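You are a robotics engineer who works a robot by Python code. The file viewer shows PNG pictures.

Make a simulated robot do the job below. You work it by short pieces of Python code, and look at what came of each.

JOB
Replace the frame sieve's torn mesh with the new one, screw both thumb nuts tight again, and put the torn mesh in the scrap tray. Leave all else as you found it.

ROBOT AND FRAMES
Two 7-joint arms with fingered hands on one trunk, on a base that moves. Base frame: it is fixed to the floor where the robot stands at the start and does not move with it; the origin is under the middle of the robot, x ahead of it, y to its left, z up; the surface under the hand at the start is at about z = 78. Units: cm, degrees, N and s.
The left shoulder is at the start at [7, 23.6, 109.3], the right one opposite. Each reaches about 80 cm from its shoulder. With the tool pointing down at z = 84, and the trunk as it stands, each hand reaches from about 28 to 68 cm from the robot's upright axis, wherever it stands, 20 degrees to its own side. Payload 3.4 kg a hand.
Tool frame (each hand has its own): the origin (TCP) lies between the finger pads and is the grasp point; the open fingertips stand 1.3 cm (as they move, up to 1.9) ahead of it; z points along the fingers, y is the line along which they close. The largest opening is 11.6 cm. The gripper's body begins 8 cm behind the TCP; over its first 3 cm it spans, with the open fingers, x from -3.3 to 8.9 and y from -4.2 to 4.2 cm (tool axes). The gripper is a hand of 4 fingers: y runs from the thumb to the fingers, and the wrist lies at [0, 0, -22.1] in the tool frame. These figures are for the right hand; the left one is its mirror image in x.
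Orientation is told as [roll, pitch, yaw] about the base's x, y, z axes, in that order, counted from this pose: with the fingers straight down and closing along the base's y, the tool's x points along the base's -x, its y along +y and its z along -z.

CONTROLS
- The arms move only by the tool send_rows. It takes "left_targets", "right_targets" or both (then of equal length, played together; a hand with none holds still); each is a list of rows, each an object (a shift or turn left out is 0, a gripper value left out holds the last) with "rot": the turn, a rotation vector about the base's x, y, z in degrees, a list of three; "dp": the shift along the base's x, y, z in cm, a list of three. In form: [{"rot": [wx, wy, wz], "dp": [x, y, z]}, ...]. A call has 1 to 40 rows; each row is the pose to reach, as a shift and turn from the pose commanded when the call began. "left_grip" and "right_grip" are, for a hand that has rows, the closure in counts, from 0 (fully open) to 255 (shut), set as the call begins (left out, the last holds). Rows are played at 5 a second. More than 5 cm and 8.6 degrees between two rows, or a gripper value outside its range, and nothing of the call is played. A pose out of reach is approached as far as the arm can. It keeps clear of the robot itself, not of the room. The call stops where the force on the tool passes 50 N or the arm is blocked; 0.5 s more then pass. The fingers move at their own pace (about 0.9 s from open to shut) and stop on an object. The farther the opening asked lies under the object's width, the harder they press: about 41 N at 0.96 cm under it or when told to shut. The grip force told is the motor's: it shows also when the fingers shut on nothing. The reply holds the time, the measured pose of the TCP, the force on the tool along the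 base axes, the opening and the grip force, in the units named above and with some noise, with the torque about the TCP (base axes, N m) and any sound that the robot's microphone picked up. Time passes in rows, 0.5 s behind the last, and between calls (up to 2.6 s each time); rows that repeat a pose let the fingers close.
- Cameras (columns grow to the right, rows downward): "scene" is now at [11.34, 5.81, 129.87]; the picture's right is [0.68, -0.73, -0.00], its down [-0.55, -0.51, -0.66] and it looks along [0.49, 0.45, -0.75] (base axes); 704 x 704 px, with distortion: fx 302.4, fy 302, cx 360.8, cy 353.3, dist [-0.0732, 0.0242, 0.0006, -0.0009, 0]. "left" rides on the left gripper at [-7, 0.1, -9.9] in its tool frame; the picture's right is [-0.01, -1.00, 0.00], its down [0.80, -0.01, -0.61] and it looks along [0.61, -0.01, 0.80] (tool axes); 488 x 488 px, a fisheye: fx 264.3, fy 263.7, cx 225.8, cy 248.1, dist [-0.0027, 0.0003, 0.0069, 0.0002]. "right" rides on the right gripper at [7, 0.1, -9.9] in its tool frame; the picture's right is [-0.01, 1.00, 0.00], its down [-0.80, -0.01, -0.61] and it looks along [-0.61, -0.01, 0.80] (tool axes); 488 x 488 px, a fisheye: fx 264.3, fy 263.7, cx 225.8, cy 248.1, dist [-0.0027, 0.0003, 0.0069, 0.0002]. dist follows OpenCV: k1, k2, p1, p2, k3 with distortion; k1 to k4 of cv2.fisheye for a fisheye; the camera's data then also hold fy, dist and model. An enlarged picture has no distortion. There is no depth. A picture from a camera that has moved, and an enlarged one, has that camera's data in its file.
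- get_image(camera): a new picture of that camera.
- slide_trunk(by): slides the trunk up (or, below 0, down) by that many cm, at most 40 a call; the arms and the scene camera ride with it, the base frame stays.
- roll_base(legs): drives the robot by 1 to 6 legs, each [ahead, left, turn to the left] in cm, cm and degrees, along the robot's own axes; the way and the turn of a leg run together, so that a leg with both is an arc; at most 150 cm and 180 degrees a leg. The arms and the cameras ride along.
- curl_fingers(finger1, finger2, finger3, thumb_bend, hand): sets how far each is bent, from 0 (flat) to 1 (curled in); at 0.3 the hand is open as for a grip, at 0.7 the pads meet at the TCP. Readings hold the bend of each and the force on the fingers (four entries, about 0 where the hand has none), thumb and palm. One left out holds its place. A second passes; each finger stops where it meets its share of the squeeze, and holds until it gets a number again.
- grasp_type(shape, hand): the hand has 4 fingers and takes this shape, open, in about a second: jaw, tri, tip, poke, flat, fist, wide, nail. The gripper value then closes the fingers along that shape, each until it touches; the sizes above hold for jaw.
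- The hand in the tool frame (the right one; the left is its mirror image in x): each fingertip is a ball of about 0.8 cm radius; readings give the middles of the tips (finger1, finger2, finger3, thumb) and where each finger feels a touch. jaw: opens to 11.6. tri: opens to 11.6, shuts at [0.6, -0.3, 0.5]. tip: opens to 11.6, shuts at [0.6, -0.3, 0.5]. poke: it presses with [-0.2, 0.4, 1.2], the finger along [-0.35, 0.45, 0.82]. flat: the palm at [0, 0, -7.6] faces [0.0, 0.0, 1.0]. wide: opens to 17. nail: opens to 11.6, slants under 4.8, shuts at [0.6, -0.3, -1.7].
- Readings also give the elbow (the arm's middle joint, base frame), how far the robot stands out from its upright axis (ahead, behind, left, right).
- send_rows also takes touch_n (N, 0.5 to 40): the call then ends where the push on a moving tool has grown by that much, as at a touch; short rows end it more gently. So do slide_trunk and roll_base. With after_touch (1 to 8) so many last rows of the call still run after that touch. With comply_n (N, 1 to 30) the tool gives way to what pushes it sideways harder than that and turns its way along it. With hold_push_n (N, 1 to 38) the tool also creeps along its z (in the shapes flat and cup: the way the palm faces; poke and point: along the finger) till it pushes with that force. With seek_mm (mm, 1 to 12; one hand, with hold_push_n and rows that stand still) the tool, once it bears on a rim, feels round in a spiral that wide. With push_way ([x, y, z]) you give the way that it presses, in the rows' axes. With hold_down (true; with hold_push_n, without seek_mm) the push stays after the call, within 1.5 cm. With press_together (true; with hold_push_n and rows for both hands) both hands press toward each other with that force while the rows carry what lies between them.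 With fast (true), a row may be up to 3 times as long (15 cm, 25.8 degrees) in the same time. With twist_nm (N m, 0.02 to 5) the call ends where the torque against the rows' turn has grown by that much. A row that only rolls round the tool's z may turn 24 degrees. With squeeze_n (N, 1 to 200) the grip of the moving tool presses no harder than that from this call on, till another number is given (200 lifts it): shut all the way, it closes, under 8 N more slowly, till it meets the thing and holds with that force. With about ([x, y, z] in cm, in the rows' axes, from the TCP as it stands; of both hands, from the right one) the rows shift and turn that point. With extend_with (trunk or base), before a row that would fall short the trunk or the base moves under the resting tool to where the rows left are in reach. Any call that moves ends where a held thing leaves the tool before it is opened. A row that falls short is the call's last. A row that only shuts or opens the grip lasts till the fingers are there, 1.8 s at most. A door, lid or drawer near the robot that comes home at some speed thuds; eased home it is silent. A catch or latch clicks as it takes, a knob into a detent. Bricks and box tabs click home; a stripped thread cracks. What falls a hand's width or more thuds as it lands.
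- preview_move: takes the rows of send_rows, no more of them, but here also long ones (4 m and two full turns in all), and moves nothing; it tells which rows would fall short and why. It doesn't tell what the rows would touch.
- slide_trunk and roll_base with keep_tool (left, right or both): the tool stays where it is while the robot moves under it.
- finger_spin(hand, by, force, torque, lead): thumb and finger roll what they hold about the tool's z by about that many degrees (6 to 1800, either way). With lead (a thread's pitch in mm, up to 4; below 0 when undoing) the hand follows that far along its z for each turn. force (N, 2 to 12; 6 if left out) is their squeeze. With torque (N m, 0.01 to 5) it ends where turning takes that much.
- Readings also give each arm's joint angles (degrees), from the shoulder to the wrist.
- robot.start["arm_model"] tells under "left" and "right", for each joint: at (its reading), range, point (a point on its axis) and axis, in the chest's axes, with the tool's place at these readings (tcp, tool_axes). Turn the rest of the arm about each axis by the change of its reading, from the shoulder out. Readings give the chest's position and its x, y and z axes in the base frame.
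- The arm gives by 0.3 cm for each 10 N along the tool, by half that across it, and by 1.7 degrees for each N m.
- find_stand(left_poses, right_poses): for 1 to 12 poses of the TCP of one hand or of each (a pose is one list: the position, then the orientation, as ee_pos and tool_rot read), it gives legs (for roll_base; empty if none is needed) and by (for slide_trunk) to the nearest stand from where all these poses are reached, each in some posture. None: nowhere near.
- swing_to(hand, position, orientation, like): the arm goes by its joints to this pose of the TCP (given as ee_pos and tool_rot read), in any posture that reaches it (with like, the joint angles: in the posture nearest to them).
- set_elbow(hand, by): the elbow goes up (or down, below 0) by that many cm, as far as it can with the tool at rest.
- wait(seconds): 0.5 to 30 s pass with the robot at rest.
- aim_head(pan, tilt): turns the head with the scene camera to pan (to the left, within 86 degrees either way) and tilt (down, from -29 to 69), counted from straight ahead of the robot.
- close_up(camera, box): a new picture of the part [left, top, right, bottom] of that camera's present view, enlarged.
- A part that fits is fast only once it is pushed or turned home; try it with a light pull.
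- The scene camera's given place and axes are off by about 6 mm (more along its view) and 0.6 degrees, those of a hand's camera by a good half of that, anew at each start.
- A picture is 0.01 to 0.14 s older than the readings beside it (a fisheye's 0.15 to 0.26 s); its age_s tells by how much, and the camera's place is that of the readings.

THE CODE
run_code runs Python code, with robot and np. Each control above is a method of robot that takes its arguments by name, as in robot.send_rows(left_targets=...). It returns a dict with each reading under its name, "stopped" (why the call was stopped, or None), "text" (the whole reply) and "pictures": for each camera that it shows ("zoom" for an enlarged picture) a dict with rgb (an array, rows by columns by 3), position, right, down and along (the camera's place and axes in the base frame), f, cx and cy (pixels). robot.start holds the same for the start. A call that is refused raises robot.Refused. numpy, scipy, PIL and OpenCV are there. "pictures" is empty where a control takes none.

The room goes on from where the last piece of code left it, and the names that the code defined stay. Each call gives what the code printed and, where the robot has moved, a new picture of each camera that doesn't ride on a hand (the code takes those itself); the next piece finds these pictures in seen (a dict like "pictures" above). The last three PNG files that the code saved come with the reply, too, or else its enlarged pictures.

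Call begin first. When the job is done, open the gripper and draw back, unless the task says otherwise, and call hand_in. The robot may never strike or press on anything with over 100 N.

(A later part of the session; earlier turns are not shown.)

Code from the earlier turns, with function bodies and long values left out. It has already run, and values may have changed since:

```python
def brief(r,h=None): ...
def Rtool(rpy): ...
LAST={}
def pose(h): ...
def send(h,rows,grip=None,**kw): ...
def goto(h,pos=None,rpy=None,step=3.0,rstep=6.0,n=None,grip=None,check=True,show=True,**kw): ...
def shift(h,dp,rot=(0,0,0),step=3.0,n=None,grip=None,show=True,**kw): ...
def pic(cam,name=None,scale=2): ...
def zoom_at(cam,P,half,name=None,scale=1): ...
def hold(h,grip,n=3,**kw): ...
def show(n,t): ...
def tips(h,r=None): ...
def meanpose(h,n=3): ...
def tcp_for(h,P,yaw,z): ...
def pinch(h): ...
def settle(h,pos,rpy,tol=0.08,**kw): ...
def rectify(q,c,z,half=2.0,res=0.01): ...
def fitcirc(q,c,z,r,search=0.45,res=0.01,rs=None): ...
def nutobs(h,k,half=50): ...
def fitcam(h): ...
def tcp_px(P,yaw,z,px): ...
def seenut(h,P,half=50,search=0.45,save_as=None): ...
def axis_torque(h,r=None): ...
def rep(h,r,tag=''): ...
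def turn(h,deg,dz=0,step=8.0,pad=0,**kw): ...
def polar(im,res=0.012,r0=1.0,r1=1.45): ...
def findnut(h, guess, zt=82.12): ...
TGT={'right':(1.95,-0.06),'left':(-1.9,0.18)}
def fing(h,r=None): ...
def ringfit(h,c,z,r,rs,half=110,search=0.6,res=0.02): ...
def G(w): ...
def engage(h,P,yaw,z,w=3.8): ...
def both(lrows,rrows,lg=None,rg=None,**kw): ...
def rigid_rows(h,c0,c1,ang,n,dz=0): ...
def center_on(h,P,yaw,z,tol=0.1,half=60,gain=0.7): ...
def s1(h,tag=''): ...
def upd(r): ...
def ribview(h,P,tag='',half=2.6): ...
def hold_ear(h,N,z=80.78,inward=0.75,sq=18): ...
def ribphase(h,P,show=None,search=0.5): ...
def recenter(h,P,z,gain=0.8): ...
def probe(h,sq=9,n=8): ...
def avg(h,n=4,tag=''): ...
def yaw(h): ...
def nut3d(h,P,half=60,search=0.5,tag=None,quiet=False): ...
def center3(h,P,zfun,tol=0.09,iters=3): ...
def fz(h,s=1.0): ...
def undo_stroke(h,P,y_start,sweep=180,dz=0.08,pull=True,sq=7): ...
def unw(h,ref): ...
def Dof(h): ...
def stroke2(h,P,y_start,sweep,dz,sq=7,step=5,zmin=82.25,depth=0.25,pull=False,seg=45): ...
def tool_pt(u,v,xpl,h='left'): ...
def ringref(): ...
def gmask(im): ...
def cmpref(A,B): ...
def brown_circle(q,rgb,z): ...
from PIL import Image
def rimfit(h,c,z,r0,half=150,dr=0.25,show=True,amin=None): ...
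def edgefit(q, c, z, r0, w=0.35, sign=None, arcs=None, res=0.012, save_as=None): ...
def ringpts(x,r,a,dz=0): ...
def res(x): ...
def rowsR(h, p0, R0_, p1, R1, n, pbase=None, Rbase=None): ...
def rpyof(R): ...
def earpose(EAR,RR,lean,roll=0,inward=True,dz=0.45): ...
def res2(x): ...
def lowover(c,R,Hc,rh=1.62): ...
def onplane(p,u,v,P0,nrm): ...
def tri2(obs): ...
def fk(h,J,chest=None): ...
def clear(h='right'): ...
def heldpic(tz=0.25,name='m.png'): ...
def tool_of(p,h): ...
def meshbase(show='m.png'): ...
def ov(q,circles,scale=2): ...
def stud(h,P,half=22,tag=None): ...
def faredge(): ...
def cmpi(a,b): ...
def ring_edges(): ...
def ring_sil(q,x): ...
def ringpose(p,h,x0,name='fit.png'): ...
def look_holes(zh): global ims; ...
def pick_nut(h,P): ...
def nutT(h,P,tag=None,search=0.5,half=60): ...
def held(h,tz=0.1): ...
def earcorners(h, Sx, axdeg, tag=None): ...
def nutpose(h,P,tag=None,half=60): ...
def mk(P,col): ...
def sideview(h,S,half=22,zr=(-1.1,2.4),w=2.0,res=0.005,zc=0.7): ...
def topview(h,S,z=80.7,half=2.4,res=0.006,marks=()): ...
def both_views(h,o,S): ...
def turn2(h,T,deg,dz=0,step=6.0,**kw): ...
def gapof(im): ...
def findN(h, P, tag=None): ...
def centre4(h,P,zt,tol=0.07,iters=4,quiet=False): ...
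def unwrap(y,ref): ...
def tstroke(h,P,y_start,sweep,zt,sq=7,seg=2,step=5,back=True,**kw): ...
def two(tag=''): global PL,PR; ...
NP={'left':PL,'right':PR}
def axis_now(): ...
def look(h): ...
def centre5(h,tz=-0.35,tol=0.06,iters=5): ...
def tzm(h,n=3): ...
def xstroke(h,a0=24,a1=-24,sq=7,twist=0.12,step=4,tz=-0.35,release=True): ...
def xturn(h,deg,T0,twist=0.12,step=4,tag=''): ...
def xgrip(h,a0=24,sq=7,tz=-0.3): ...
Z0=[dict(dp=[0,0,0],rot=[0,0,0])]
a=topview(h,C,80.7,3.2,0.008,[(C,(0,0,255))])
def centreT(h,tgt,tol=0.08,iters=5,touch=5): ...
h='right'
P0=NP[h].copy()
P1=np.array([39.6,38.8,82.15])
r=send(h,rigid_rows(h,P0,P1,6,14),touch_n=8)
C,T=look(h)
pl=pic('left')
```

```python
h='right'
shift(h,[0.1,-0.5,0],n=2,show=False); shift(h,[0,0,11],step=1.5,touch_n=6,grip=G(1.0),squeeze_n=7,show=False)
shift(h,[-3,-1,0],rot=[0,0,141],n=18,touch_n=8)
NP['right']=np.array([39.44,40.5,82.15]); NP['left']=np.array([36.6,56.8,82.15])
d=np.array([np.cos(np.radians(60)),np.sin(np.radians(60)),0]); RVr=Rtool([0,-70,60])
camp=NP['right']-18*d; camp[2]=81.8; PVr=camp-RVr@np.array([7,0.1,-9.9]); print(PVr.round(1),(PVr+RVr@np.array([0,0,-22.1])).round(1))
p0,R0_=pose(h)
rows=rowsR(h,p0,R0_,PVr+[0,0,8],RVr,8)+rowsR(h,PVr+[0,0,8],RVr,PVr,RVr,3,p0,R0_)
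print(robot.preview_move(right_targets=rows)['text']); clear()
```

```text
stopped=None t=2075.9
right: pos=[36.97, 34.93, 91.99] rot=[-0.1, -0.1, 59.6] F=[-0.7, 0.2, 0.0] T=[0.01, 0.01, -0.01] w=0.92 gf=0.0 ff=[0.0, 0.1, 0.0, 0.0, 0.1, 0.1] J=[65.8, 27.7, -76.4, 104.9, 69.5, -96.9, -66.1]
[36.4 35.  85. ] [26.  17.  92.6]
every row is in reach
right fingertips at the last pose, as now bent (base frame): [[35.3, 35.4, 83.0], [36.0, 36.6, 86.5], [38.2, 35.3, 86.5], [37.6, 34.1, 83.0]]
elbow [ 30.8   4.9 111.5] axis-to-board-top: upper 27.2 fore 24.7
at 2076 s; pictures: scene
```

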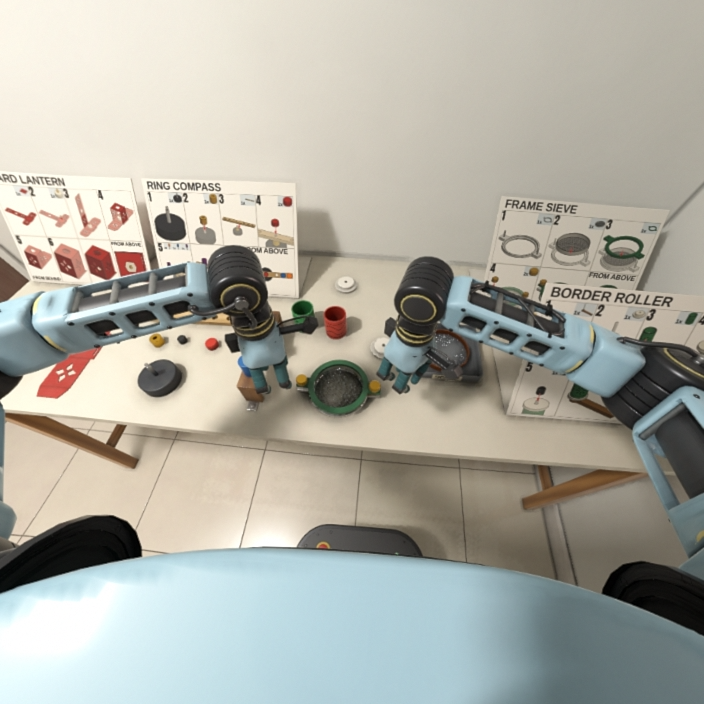

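```python
goto(h,PVr+[0,0,8],[0,-70,60],step=1.5,rstep=4,touch_n=6); clear()
goto(h,PVr,[0,-70,60],step=1.0,touch_n=4)
upd(robot.wait(seconds=0.6)); pic('right','r.png')
a,_=sideview('right',np.array([39.44,40.5,80.7]),half=36,zr=(-2.9,2.0),w=2.8,res=0.007,zc=-0.3)
b,_=sideview('right',np.array([36.6,56.8,80.7]),half=22,zr=(-2.9,2.0),w=2.8,res=0.007,zc=-0.3)
Image.fromarray(np.hstack([b,a])).save('m.png')
```

```text
stopped=None t=2081.1
right: pos=[36.66, 35.03, 92.9] rot=[-0.5, -69.8, 60.4] F=[-0.3, -0.4, 0.3] T=[-0.02, -0.03, -0.04] w=0.92 gf=0.2 ff=[0.0, 0.0, 0.0, 0.0, 0.0, 0.0] J=[14.8, 61.8, -57.4, 130.2, -1.6, -16.5, -42.6]
elbow [ 15.1 -10.9 107.1] axis-to-board-top: upper 44.5 fore 30.4
stopped=None t=2084.7
right: pos=[36.24, 34.99, 84.96] rot=[0.7, -70.2, 59.5] F=[0.4, 0.3, -0.6] T=[0.03, 0.01, 0.03] w=0.92 gf=0.0 ff=[0.1, 0.0, 0.1, 0.1, 0.0, 0.0] J=[3.3, 51.8, -52.8, 115.7, -12.1, -6.1, -43.8]
at 2085 s; pictures: scene, r.png, m.png
```

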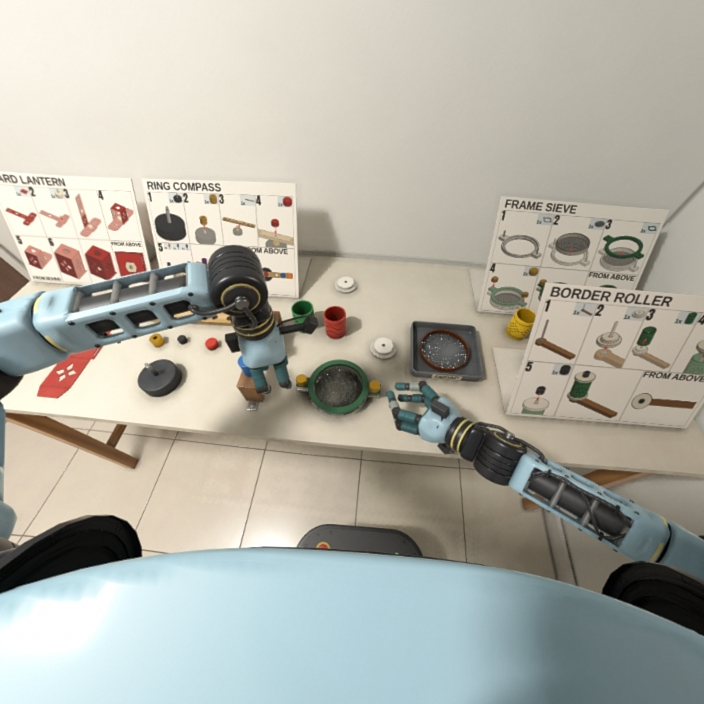

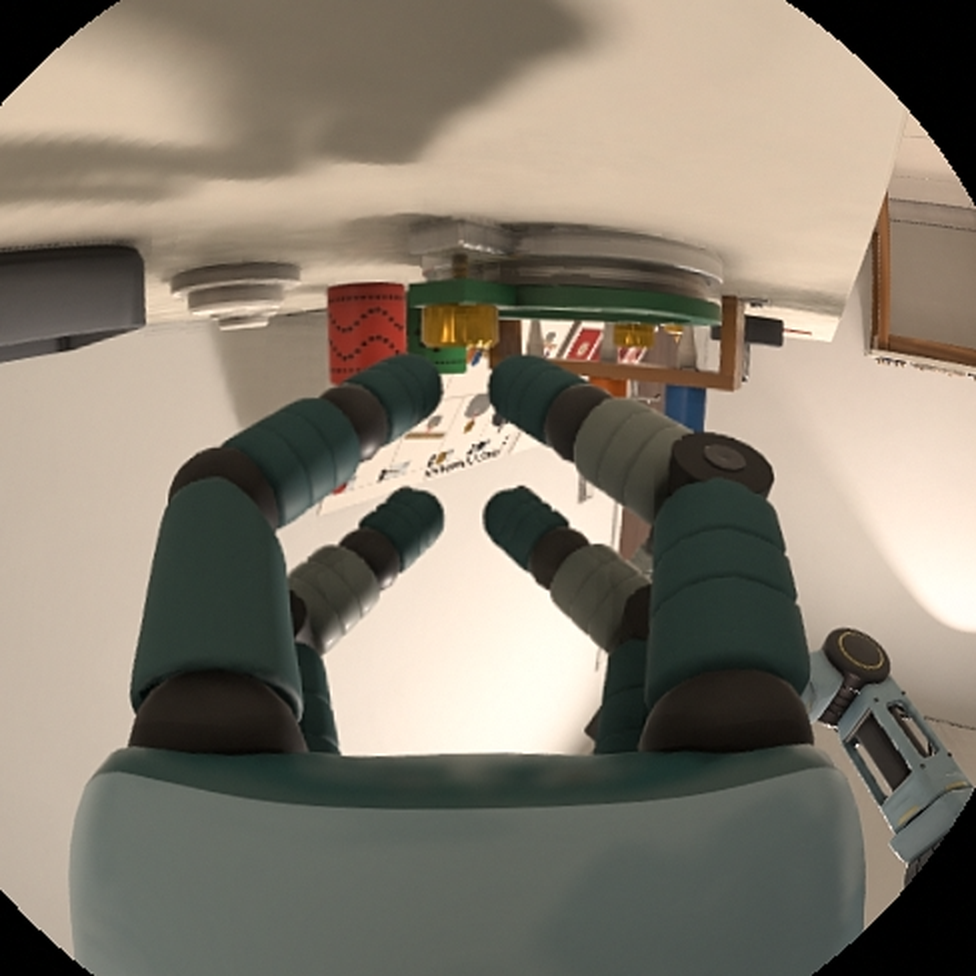

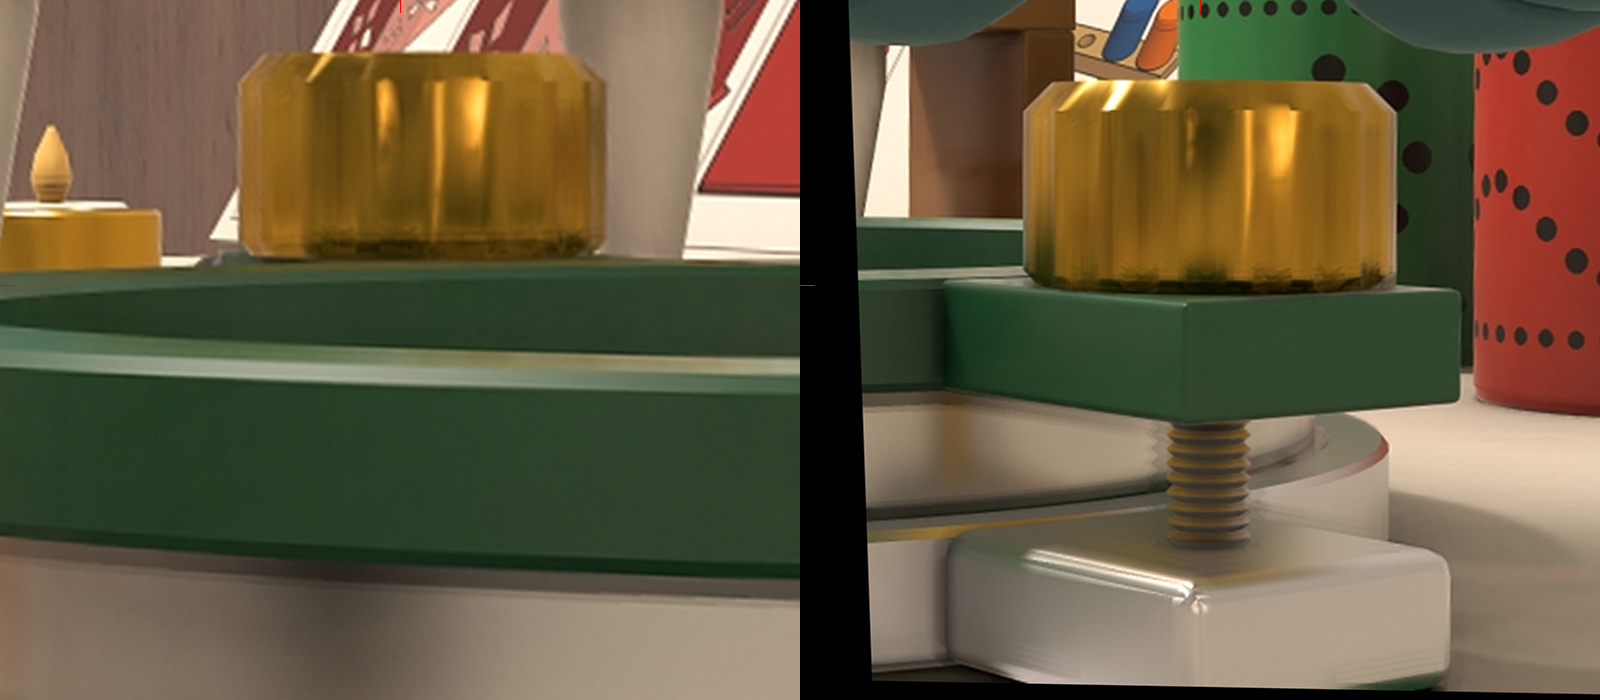

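```python
shift(h,[0,0,-0.9],n=5,touch_n=2.5)
upd(robot.wait(seconds=0.6))
def gaps():
    a,_=sideview('right',np.array([NP['right'][0],NP['right'][1],80.7]),half=30,zr=(-0.9,1.7),w=1.8,res=0.0045,zc=0.3)
    b,_=sideview('right',np.array([NP['left'][0],NP['left'][1],80.7]),half=18,zr=(-0.9,1.9),w=1.8,res=0.0045,zc=0.4)
    return np.hstack([b[:a.shape[0]],a])
Image.fromarray(gaps()).save('m.png'); print(pic('right')['position'])
```

```text
stopped=None t=2086.8
right: pos=[36.23, 34.9, 84.17] rot=[0.7, -70.3, 59.2] F=[0.6, -0.6, -0.6] T=[-0.01, 0.01, 0.01] w=0.92 gf=0.1 ff=[0.0, 0.0, 0.1, 0.0, 0.1, 0.1] J=[2.5, 50.8, -52.4, 114.1, -12.8, -5.1, -44.1]
[30.24 24.9  80.95]
at 2087 s; pictures: scene, m.png
```

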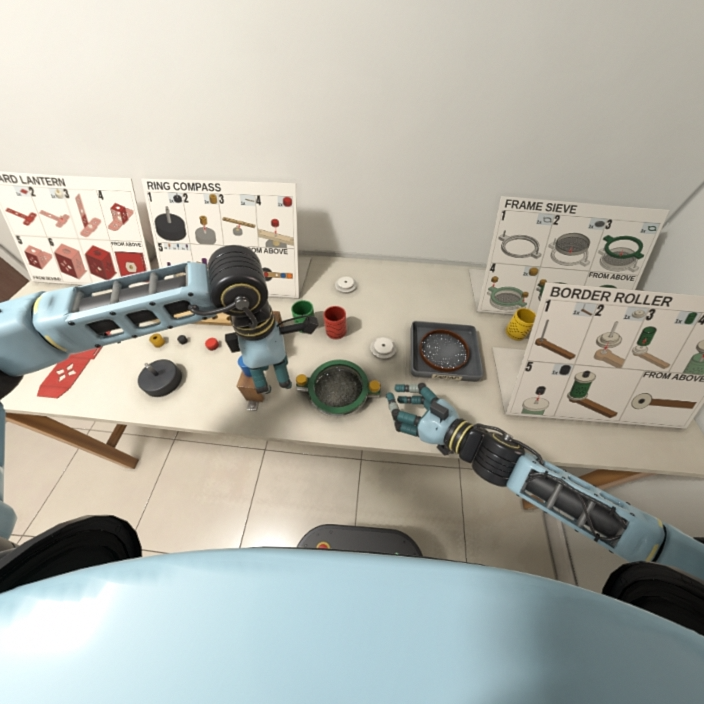

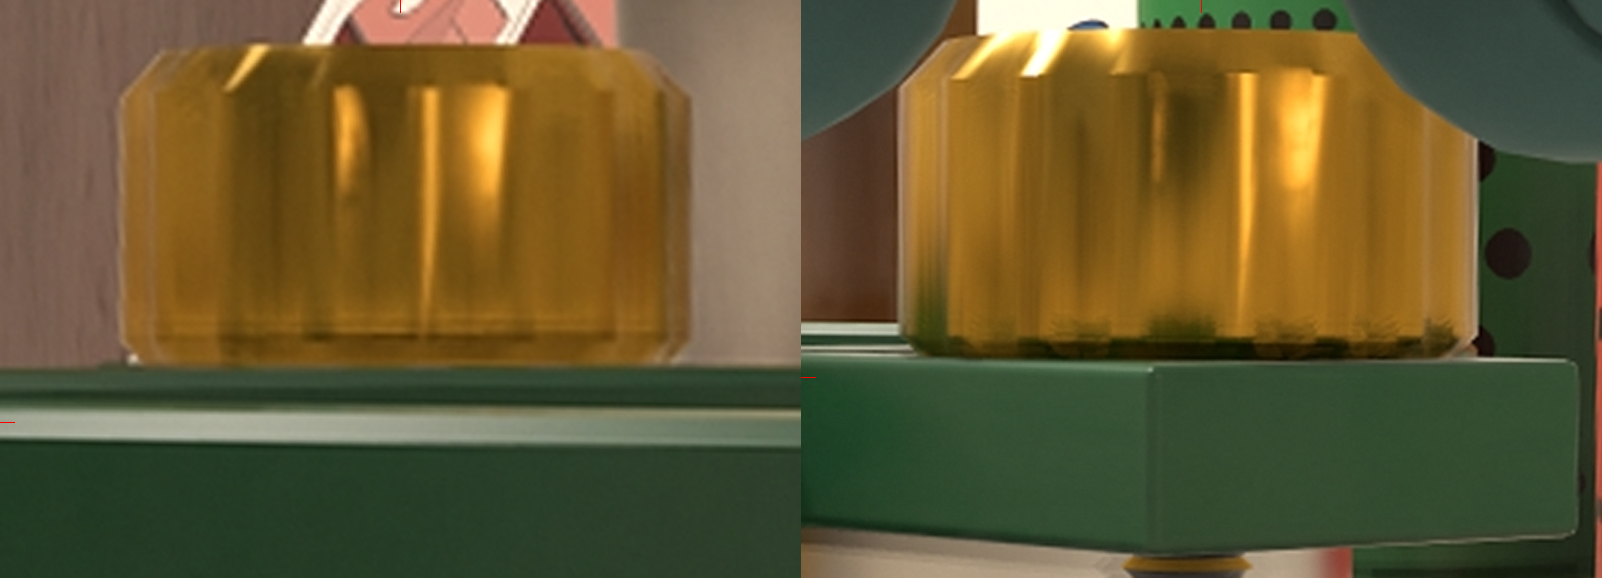

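```python
h='left'
goto(h,tcp_for(h,NP[h],-80,92),[0,0,-80],step=1.5,rstep=5,touch_n=6,grip=G(3.6))
goto(h,tcp_for(h,NP[h],-80,85.0),[0,0,-80],step=1.0,touch_n=4)
C,T=centreT(h,[-1.88,0.05,1.7],tol=0.12); C,T=centreT(h,[-1.88,0.05,-0.1],tol=0.05); print(C.round(2),T.round(2),axis_now()); brief(LAST,h)
def sv(w=4.0):
    b,_=sideview('right',np.array([NP['left'][0],NP['left'][1],80.7]),half=38,zr=(-1.2,3.3),w=w,res=0.008,zc=1.0); return b
ims=[sv()]
hold(h,255,7,squeeze_n=4); fing(h); print(LAST[h+'_touch']); brief(LAST,h); C,T=look(h); print(C.round(2),T.round(2)); ims.append(sv())
Image.fromarray(np.vstack(ims)).save('m.png'); zoom_at(h,NP[h],70,'z.png')
```

```text
stopped=None t=2090.4
left: pos=[36.3, 58.85, 92.07] rot=[-0.3, 0.0, -79.8] F=[0.4, 0.0, -1.0] T=[-0.03, -0.02, -0.02] w=3.31 gf=0.0 ff=[0.1, 0.0, 0.0, 0.1, 0.0, 0.1] J=[74.2, 48.3, -83.7, 106.2, -101.5, 87.7, -122.5]
stopped=None t=2093.7
left: pos=[36.37, 58.51, 85.02] rot=[0.2, 0.0, -80.2] F=[-0.2, -0.1, 0.3] T=[0.05, -0.01, 0.02] w=3.31 gf=0.0 ff=[0.1, 0.0, 0.1, 0.1, 0.1, 0.0] J=[67.9, 45.7, -87.6, 101.1, -108.2, 79.8, -123.7]
[36.83 56.77 82.14] [-1.88  0.07 -0.08] 99.11428487600296
stopped=None t=2100.4
left: pos=[36.52, 58.73, 82.1] rot=[0.3, -0.1, -80.3] F=[0.8, -0.4, -0.6] T=[-0.01, 0.0, 0.01] w=3.31 gf=0.2 ff=[0.1, 0.0, 0.1, 0.0, 0.0, 0.0] J=[65.3, 44.1, -89.1, 97.6, -110.4, 76.3, -124.7]
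None tip w 1.45 gf 3.6 bend [0.63, 0.71, 0.71, 0.62] [[-1.83, 1.83, 0.51], [1.88, 0.57, 0.37], [1.85, -0.57, 0.43], [-1.87, -1.71, 0.35]] [3.9, 0.0, 0.0, 0.0, 4.1, 0.0]
[[-1.76, 1.3, 0.48], None, None, [-1.88, -1.24, 0.45]]
stopped=None t=2102.4
left: pos=[36.52, 58.74, 82.07] rot=[0.3, 0.0, -80.3] F=[0.2, -0.1, 0.4] T=[0.0, -0.01, -0.03] w=1.45 gf=3.6 ff=[3.9, 0.0, 0.0, 0.0, 4.1, 0.0] J=[65.3, 44.1, -89.1, 97.5, -110.4, 76.3, -124.7]
[36.86 56.78 82.15] [-1.88  0.11 -0.12]
at 2102 s; pictures: scene, m.png, z.png
```

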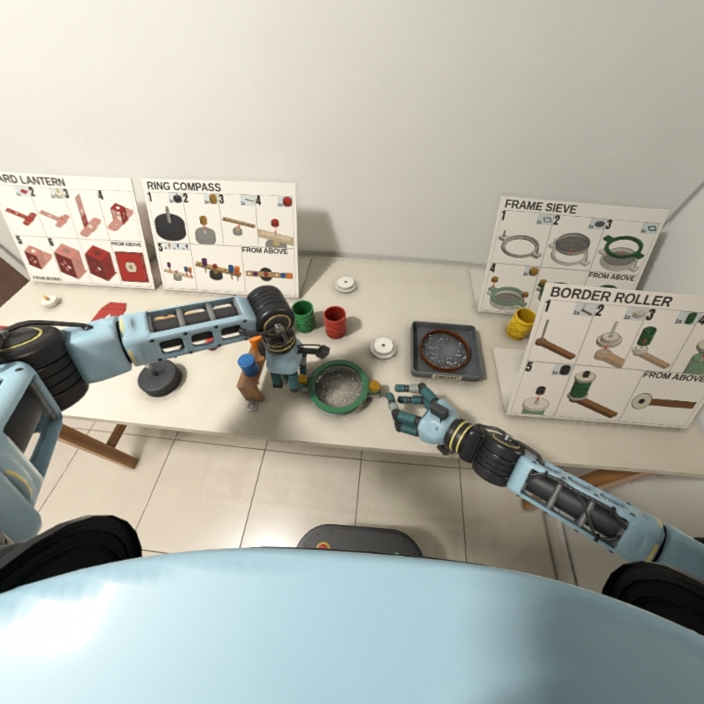

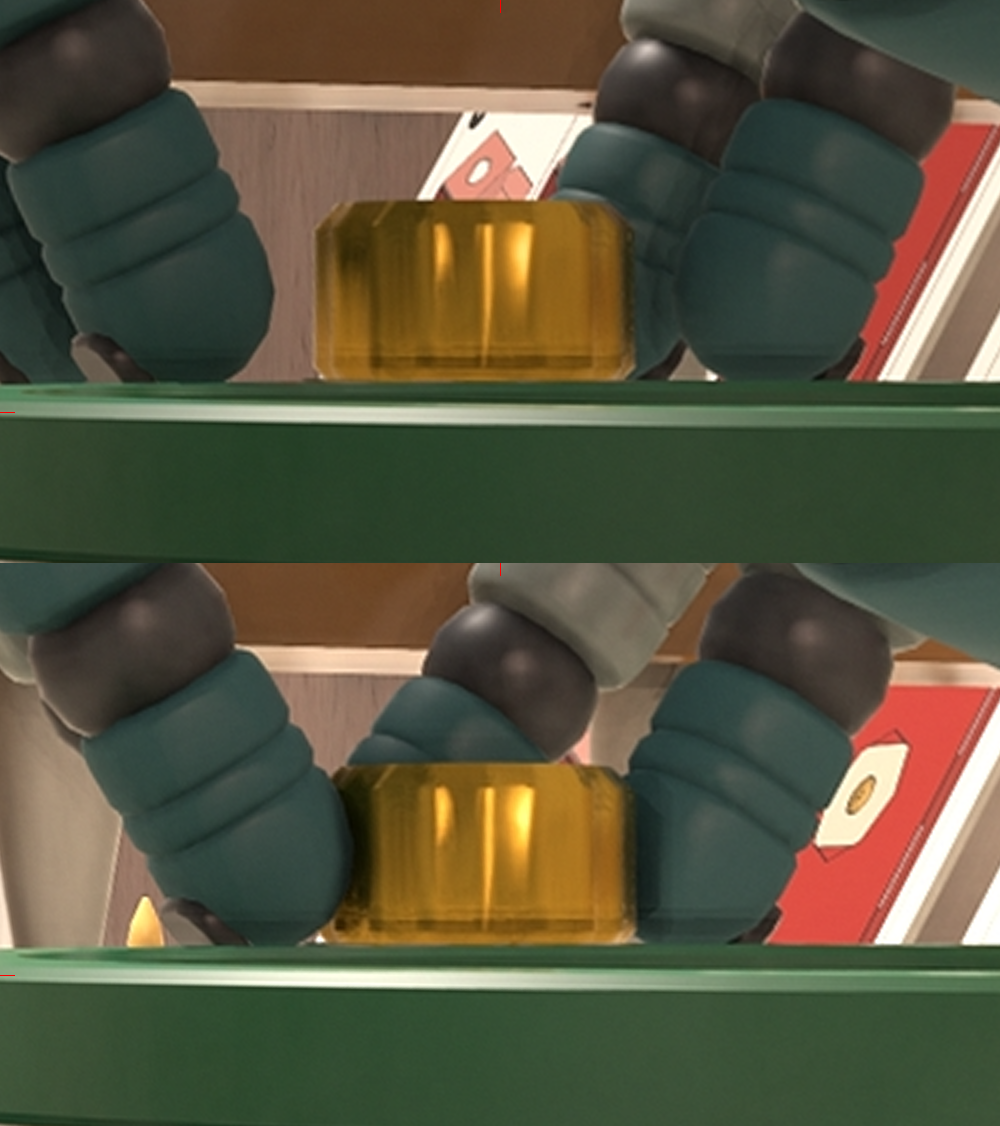

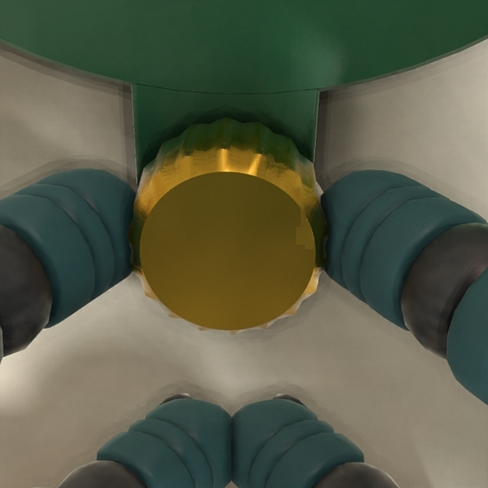

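```python
ims=[]
for s in [7,10]:
    hold(h,255,5,squeeze_n=s); upd(robot.wait(seconds=0.5)); fing(h); print(LAST[h+'_touch'],LAST[h+'_mean force']); C,T=look(h); print(s,'D',Dof(h),C.round(2),T.round(2)); ims.append(sv())
    if abs(T[0]+1.88)>0.13: break
hold(h,G(3.4),3); C,T=look(h); print(C.round(2),T.round(2))
Image.fromarray(np.vstack(ims)).save('m.png')
print([k for k in LAST.keys()])
```

```text
None tip w 1.33 gf 7.0 bend [0.63, 0.71, 0.71, 0.63] [[-1.83, 1.83, 0.51], [1.88, 0.57, 0.37], [1.85, -0.57, 0.43], [-1.87, -1.71, 0.35]] [7.0, 0.0, 0.0, 0.1, 7.4, 0.0]
[[-1.86, 1.27, 0.46], None, None, [-1.88, -1.18, 0.48]] [-0.19, 0.3, 0.49]
7 D 1.77 [36.87 56.78 82.15] [-1.88  0.11 -0.11]
None tip w 1.29 gf 9.7 bend [0.63, 0.71, 0.71, 0.63] [[-1.93, 1.79, 0.49], [1.88, 0.57, 0.37], [1.88, -0.52, 0.38], [-1.87, -1.71, 0.35]] [9.8, 0.1, 0.1, 0.1, 10.3, 0.0]
[[-1.78, 1.33, 0.49], None, None, [-1.92, -1.19, 0.46]] [-0.47, -0.38, -0.21]
10 D 1.75 [36.87 56.78 82.14] [-1.89  0.12 -0.12]
[36.87 56.79 82.14] [-1.88  0.11 -0.08]
['stopped', 'text', 'clock', 'left_ee_pos', 'left_tool_rot', 'left_ft_force', 'left_mean force', 'left_wrist_torque', 'left_width', 'left_finger_force', 'left_shape', 'left_bend', 'left_finger forces', 'left_fingertips', 'left_joint angles', 'left_elbow', 'right_ee_pos', 'right_tool_rot', 'right_ft_force', 'right_mean force', 'right_wrist_torque', 'right_width', 'right_finger_force', 'right_shape', 'right_bend', 'right_finger forces', 'right_fingertips', 'right_joint angles', 'right_elbow', "left joints allow a turn about the tool's z of", 'trunk travel left (down, up)', 'robot x, y, heading', 'stands out', 'chest position', 'chest axes', 'head pan, tilt', 'stops so far', '_mean']
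at 2107 s; pictures: scene, m.png
```

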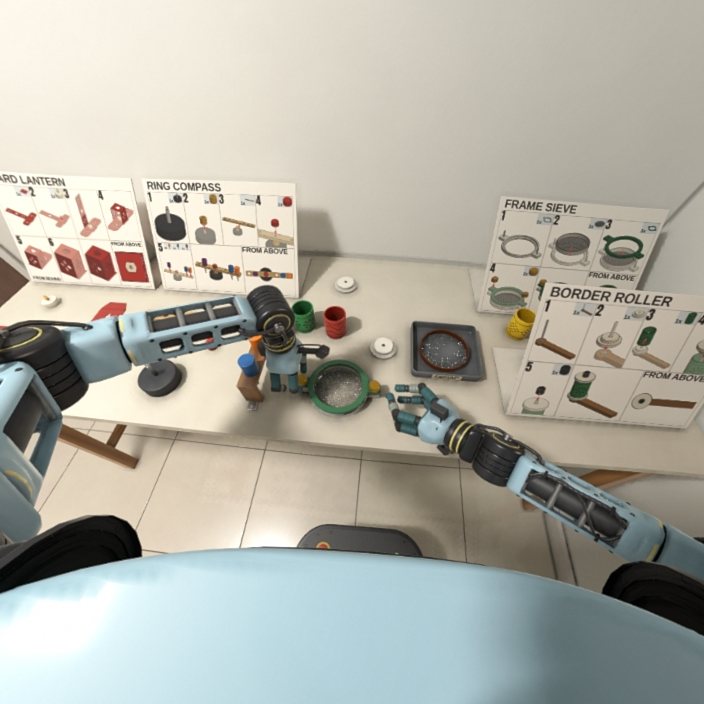

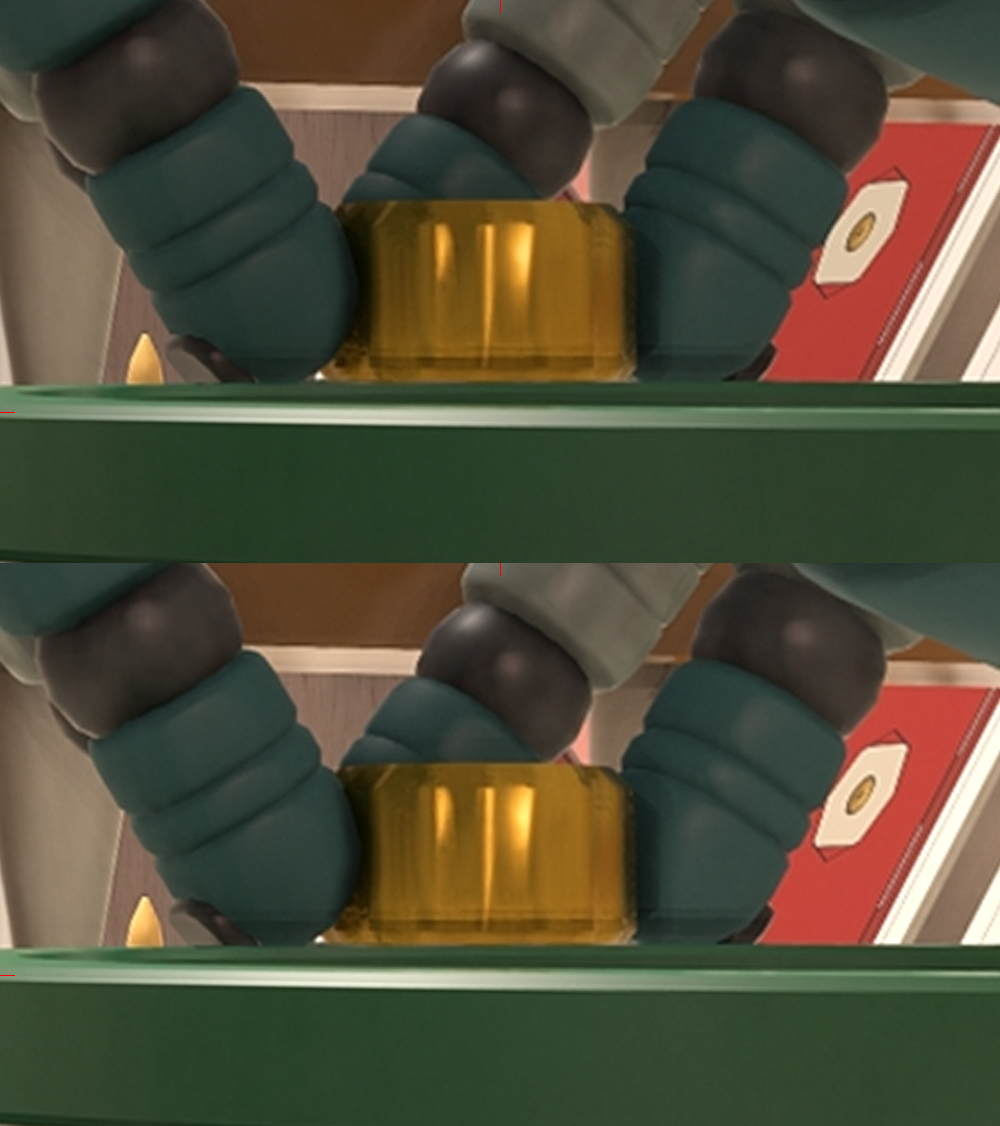

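```python
h='right'
shift(h,[0,0,9],step=1.5,touch_n=6,show=False)
goto(h,[38.5,35.0,92],[0,0,60],step=1.5,rstep=4,touch_n=8); clear()
goto(h,tcp_for(h,NP[h],10,90),[0,0,10],step=1.2,rstep=6,touch_n=6,grip=G(3.4))
goto(h,tcp_for(h,NP[h],10,85),[0,0,10],step=1.0,touch_n=4)
C,T=centreT(h,[1.97,-0.04,2.2],tol=0.08); print(C.round(2),T.round(2)); brief(LAST,h); clear()
def press(h,n=22):
    hold(h,G(0.0)-3,6,squeeze_n=4)
    r=shift(h,[0,0,-1.0],n=7,touch_n=3,show=False)
    r=send(h,Z0*8,hold_push_n=12); r=send(h,Z0*6,hold_push_n=n,hold_down=True); upd(robot.wait(seconds=0.5)); brief(LAST,h); fing(h)
press(h); pic(h,'r.png')
```

```text
stopped=None t=2115.4
right: pos=[38.58, 34.94, 91.86] rot=[0.2, 0.0, 60.0] F=[-0.5, -0.6, -0.4] T=[0.02, -0.01, 0.03] w=0.92 gf=0.0 ff=[0.0, 0.0, 0.1, 0.0, 0.0, 0.0] J=[68.9, 27.6, -79.0, 101.7, 72.0, -94.4, -68.3]
elbow [ 31.2   5.  112.5] axis-to-board-top: upper 27.1 fore 24.2
stopped=None t=2119.2
right: pos=[41.25, 40.79, 89.97] rot=[-0.1, 0.1, 10.4] F=[-0.4, 0.6, -0.9] T=[0.01, -0.01, -0.01] w=3.31 gf=0.1 ff=[0.0, 0.1, 0.0, 0.0, 0.0, 0.0] J=[66.6, 13.4, -76.9, 83.1, 66.4, -94.1, -24.0]
stopped=None t=2121.6
right: pos=[41.3, 40.8, 85.05] rot=[-0.2, -0.2, 9.8] F=[0.6, 0.9, 0.5] T=[0.01, -0.01, 0.01] w=3.31 gf=0.1 ff=[0.0, 0.0, 0.0, 0.0, 0.1, 0.1] J=[62.5, 12.6, -79.5, 79.4, 62.6, -88.8, -25.0]
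[39.45 40.37 82.11] [ 1.93 -0.01  2.19]
stopped=None t=2124.6
right: pos=[41.2, 40.79, 84.17] rot=[-0.2, -0.3, 9.9] F=[-0.4, 0.1, -0.4] T=[-0.01, 0.0, 0.02] w=3.31 gf=0.0 ff=[0.1, 0.1, 0.0, 0.0, 0.0, 0.0] J=[61.9, 12.2, -79.9, 78.3, 62.0, -87.7, -25.6]
elbow [ 30.4  12.1 109. ] axis-to-board-top: upper 26.1 fore 24.3
stopped=None t=2132.7
right: pos=[41.43, 40.62, 83.44] rot=[0.0, 0.1, 9.7] F=[1.7, -1.1, 20.5] T=[-0.08, 0.32, -0.01] w=0.0 gf=3.9 ff=[0.1, 0.0, 0.0, 0.1, 17.0, 0.1] J=[61.1, 11.5, -80.0, 76.0, 61.7, -86.7, -26.8]
None tip w 0.0 gf 3.9 bend [0.71, 0.71, 0.7, 0.7] [[1.88, 0.78, 0.43], [-1.99, 0.47, 0.47], [-1.92, -0.75, 0.54], [1.97, -0.43, 0.41]] [0.1, 0.0, 0.0, 0.1, 17.0, 0.1]
at 2133 s; pictures: scene, r.png
```

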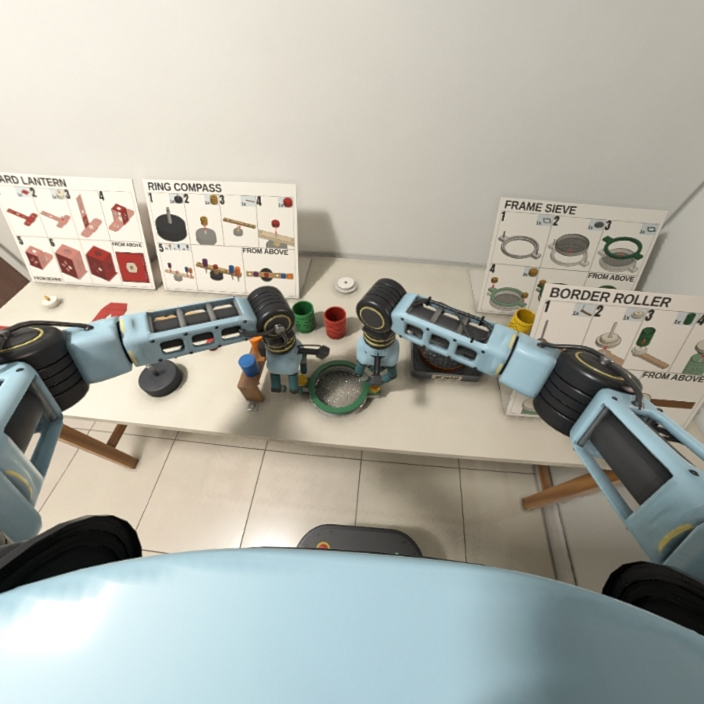

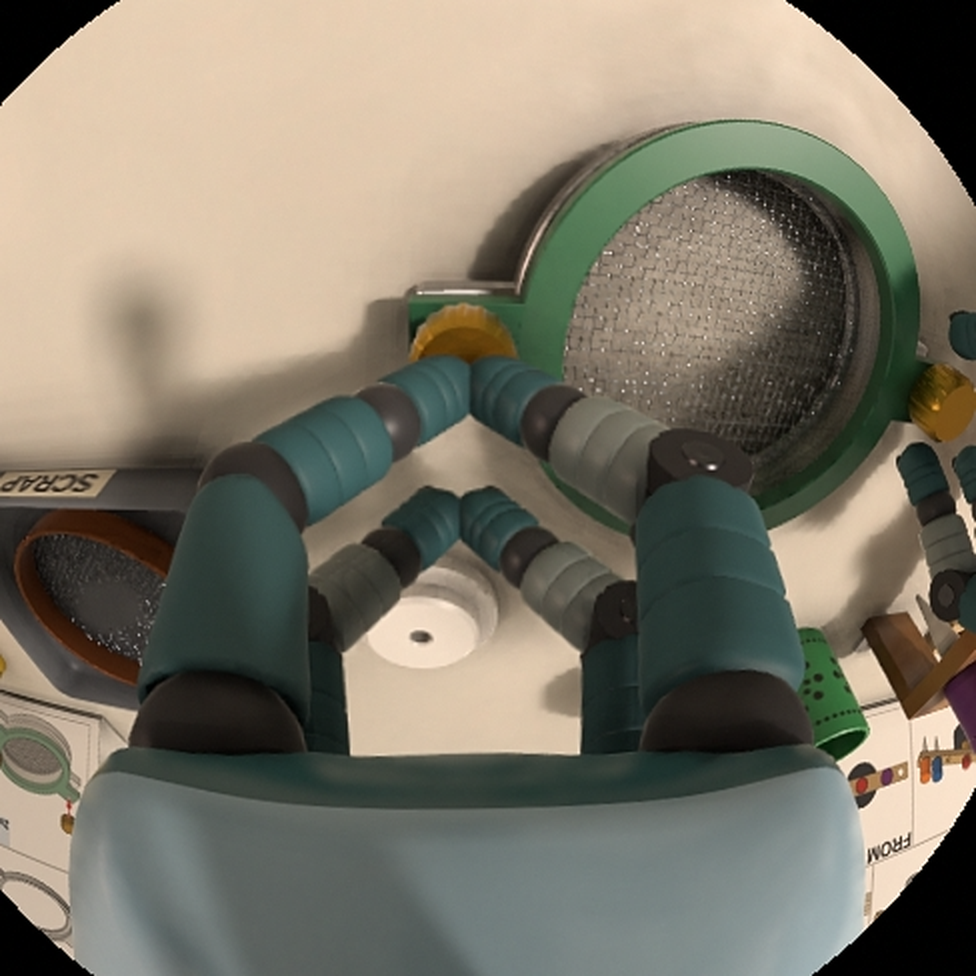

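```python
KNOWN=set(LAST.keys())
def odd(r):
    return [l for l in r['text'].split('\n') if not l.startswith(('left','right','clock','trunk','robot','stands','chest','head','stops so','stopped'))]
import io,contextlib
def rib(h,show=None):
    with contextlib.redirect_stdout(io.StringIO()): C,ph=ribphase(h,NP[h],show)
    return ph
def tgrip(h,a0=14,sqs=(4,7,10),tz=-0.03):
    y0=axis_now()-180; C,T=look(h); d=y0+a0-yaw(h)
    if abs(d)>2:
        r=turn2(h,T,d,step=7,touch_n=5)
        if r['stopped']: print('back turn stopped',r['stopped']); return None
    C,T=centreT(h,[*TGT[h],tz],tol=0.055,iters=7)
    if np.hypot(T[0]-TGT[h][0],T[1]-TGT[h][1])>0.11: print('not centred',T); return None
    for i,s in enumerate(sqs): hold(h,255,7 if i==0 else 3,squeeze_n=s)
    C,T0=look(h); ff=LAST[h+'_finger forces']; print(f'grip {T.round(2)}->{T0.round(2)} D {Dof(h):.2f} ff {ff[0]},{ff[4]}')
    if abs(T0[0]-TGT[h][0])>0.16 or Dof(h)<1.6: print('bad grip'); hold(h,G(3.4),3); return None
    return T0
def tsteps(h,T,n,da=5,tmax=0.3,dmax=0.17):
    o='left' if h=='right' else 'right'; p=rib(h); tot=0; t0=tzm(h,1); print(f'   start rib {p:.1f} Tz {t0:.3f}'); x0=T[0]
    for i in range(n):
        r=turn2(h,T,-da,step=2.5,touch_n=8); ta=axis_torque(h); t=tzm(h,2); q=rib(h); d=(q-p+12)%20-12; p=q; tot+=d
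        C,T=look(h); R=pose(h)[1]; ff=LAST[h+'_finger forces']
        print(f"   yaw {yaw(h)} nut {d:+.1f} (sum {tot:+.1f}) Tz {ta:.2f}/{t:.3f} D {Dof(h):.2f} ff {ff[0]},{ff[4]} F {(R.T@LAST[h+'_mean force']).round(1)} tool {T.round(2)} at {C[:2].round(2)} holder {LAST[o+'_mean force']}",r['stopped'] or '',odd(r) or '')
        if r['stopped'] or t>tmax or abs(T[0]-TGT[h][0])>dmax or Dof(h)<1.55: return False,T,t
    return True,T,t
h='left'
T=tgrip(h)
if T is not None:
    ok,T,t=tsteps(h,T,6)
    hold(h,G(3.4),3); print('rib after release',rib(h))
zoom_at(h,NP[h],80,'z.png')
```

```text
grip [-1.89  0.07 -0.1 ]->[-1.89  0.1  -0.14] D 1.83 ff 9.1,10.0
   start rib 2.5 Tz 0.038
   yaw -71.8 nut -0.4 (sum -0.4) Tz 0.03/0.024 D 1.82 ff 8.9,9.7 F [-0.2 -1.2  0.3] tool [-1.93  0.09 -0.13] at [36.89 56.72] holder [2.38, -0.91, 20.38]  
   yaw -76.9 nut -1.9 (sum -2.3) Tz 0.04/0.045 D 1.85 ff 9.4,9.3 F [-0.9  0.4 -0. ] tool [-1.9   0.09 -0.14] at [36.82 56.78] holder [1.85, -0.6, 20.4]  
   yaw -82.0 nut -3.8 (sum -6.2) Tz 0.07/0.005 D 1.85 ff 9.1,9.6 F [-0.7 -0.7  0.1] tool [-1.92  0.07 -0.11] at [36.95 56.73] holder [2.09, -0.48, 20.84]  
   yaw -87.1 nut -5.3 (sum -11.4) Tz 0.05/0.042 D 1.83 ff 8.9,9.6 F [-1.7 -0.7  0.3] tool [-1.94  0.03 -0.15] at [36.82 56.78] holder [2.17, -0.67, 20.49]  
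   yaw -92.0 nut -5.0 (sum -16.4) Tz 0.05/0.026 D 1.83 ff 8.7,9.0 F [-0.3 -0.4 -0.1] tool [-1.92  0.05 -0.15] at [36.84 56.83] holder [2.02, -0.41, 20.48]  
   yaw -96.9 nut -4.5 (sum -20.9) Tz 0.04/0.003 D 1.83 ff 9.1,8.4 F [-1.3  0.6 -0.2] tool [-1.93  0.07 -0.11] at [36.96 56.86] holder [2.09, -0.42, 20.22]  
rib after release 1.7607425587338366
at 2158 s; pictures: scene, z.png
```

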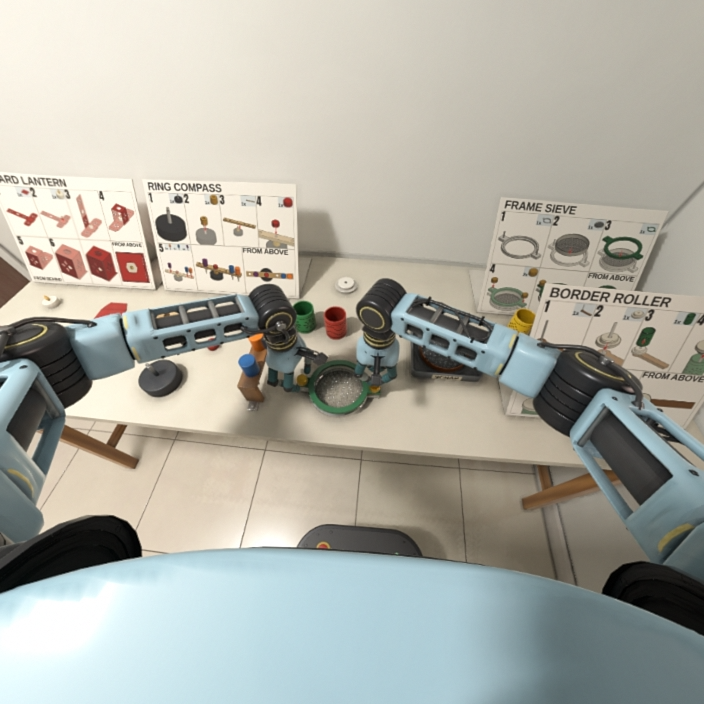

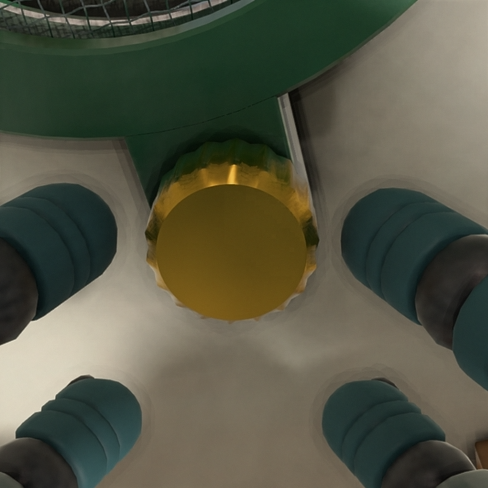

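```python
def tsteps(h,T,n,da=5,tmax=0.3,dmax=0.17,twist=None,verbose=True):
    o='left' if h=='right' else 'right'; p=rib(h); tot=0; log=[]; ok=True
    for i in range(n):
        kw={} if twist is None else dict(twist_nm=twist)
        r=turn2(h,T,-da,step=3.0,touch_n=8,**kw); ta=axis_torque(h); t=tzm(h,2); q=rib(h); d=(q-p+16)%20-16; p=q; tot+=d
        C,T=look(h); R=pose(h)[1]; ff=LAST[h+'_finger forces']; log.append((round(d,1),round(t,3)))
        bad=r['stopped'] or t>tmax or abs(T[0]-TGT[h][0])>dmax or Dof(h)<1.55 or odd(r)
        if verbose or bad or i==n-1: print(f"   yaw {yaw(h)} nut {d:+.1f} (sum {tot:+.1f}) Tz {ta:.2f}/{t:.3f} D {Dof(h):.2f} ff {ff[0]},{ff[4]} F {(R.T@LAST[h+'_mean force']).round(1)} tool {T.round(2)} at {C[:2].round(2)} holder {LAST[o+'_mean force']}",(r['stopped'] or '')[:110],odd(r) or '')
        if bad: ok=False; break
    if not verbose: print('   ',[(float(a),float(b)) for a,b in log])
    return ok,T,t,tot
TOT={'left':-21,'right':0}
for k in range(4):
    T=tgrip(h,a0=24,tz=0.0)
    if T is None: break
    ok,T,t,tot=tsteps(h,T,4,da=12,tmax=0.1,twist=0.16,verbose=False); TOT[h]+=tot
    hold(h,G(3.4),3)
    if not ok: break
print(TOT); zoom_at(h,NP[h],80,'z.png')
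```

```text
grip [-1.83  0.04 -0.04]->[-1.74  0.1  -0.02] D 1.90 ff 4.2,4.2
   yaw -105.3 nut -11.1 (sum -35.9) Tz 0.04/0.026 D 1.89 ff 4.2,4.1 F [-0.  -0.1 -0.2] tool [-1.79  0.08 -0.05] at [36.83 56.97] holder [-0.05, -0.27, 22.68]  
    [(-5.5, 0.013), (-9.0, 0.027), (-10.2, 0.012), (-11.1, 0.026)]
grip [-1.85  0.07 -0.04]->[-1.85  0.08 -0.05] D 1.81 ff 8.9,8.8
   yaw -104.8 nut -11.7 (sum -48.0) Tz 0.05/0.031 D 1.81 ff 10.0,9.6 F [-0.5  0.6  0.1] tool [-1.87  0.09 -0.06] at [36.93 57.03] holder [-0.31, -0.19, 23.02]  
    [(-12.6, 0.021), (-11.6, 0.034), (-12.1, 0.018), (-11.7, 0.031)]
grip [-1.87  0.07 -0.01]->[-1.86  0.08 -0.02] D 1.85 ff 8.3,8.5
   yaw -105.6 nut -11.8 (sum -43.2) Tz 0.04/0.036 D 1.85 ff 8.4,8.6 F [-0.4 -0.5  0.1] tool [-1.89  0.1  -0.04] at [36.96 57.11] holder [-0.27, 0.4, 22.36]  
    [(-8.0, 0.015), (-12.0, 0.039), (-11.4, 0.045), (-11.8, 0.036)]
grip [-1.88  0.02 -0.1 ]->[-1.88 -0.   -0.1 ] D 1.57 ff 7.3,7.6
bad grip
{'left': np.float64(-148.10089378172535), 'right': 0}
at 2222 s; hardest force stop 63 N; pictures: scene, z.png
```

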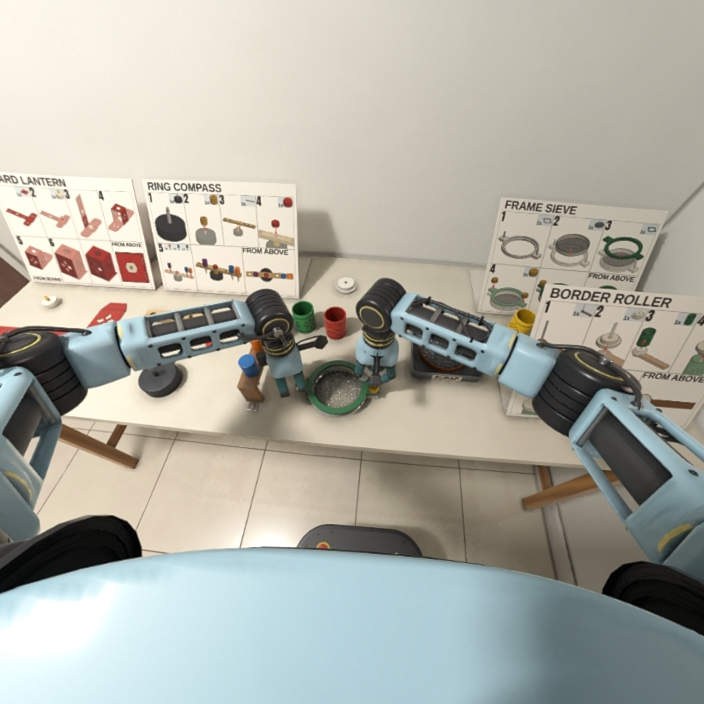

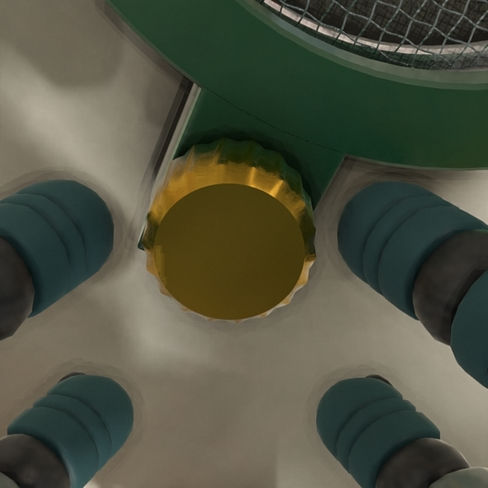

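```python
print(LAST['text'])
pic('right','r.png'); pic('left','l.png')
```

```text
clock: 2222.0
left_ee_pos: [36.01, 58.8, 81.88]
left_tool_rot: [0.1, -0.2, -57.4]
left_ft_force: [-0.3, 0.6, 0.1]
left_mean force: [-0.19, 0.34, 0.49]
left_wrist_torque: [-0.02, -0.04, -0.02]
left_width: 3.48
left_finger_force: 0.1
left_shape: tip
left_bend: [0.58, 0.58, 0.58, 0.57]
left_finger forces: [0.0, 0.0, 0.0, 0.1, 0.1, 0.0]
left_fingertips: [[-1.88, 2.51, 0.45], [1.88, 2.48, 0.48], [1.88, -2.54, 0.44], [-1.9, -2.46, 0.35]]
left_joint angles: [63.2, 44.8, -87.3, 98.7, -111.9, 76.8, -101.6]
left_elbow: [13.37, 77.86, 112.25]
right_ee_pos: [41.41, 40.93, 83.45]
right_tool_rot: [0.3, 0.7, 9.9]
right_ft_force: [0.8, 0.1, 6.0]
right_mean force: [-0.03, -0.06, 5.03]
right_wrist_torque: [-0.03, 0.07, -0.01]
right_width: 0.0
right_finger_force: 3.9
right_shape: tip
right_bend: [0.71, 0.72, 0.71, 0.7]
right_finger forces: [0.1, 0.0, 0.1, 0.1, 0.1, 0.0]
right_fingertips: [[1.89, 0.46, 0.36], [-1.84, 0.26, 0.35], [-1.81, -0.63, 0.45], [1.89, -0.38, 0.42]]
right_joint angles: [61.0, 11.3, -79.7, 75.8, 62.1, -86.7, -27.1]
right_elbow: [29.96, 12.79, 108.81]
left joints allow a turn about the tool's z of: [70.0, -300.0]
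trunk travel left (down, up): [-72.3, 21.7]
robot x, y, heading: [-5.49, 33.29, 10.1]
stands out: [52.4, 26.3, 47.5, 32.9]
chest position: [-5.04, 33.12, 121.53]
chest axes: [[0.9843, 0.1762, -0.0024], [-0.1762, 0.9844, -0.0008], [0.0022, 0.0012, 1.0]]
head pan, tilt: [5.1, 55.0]
stops so far: 2, the hardest at 94 N
at 2222 s; pictures: r.png, l.png
```

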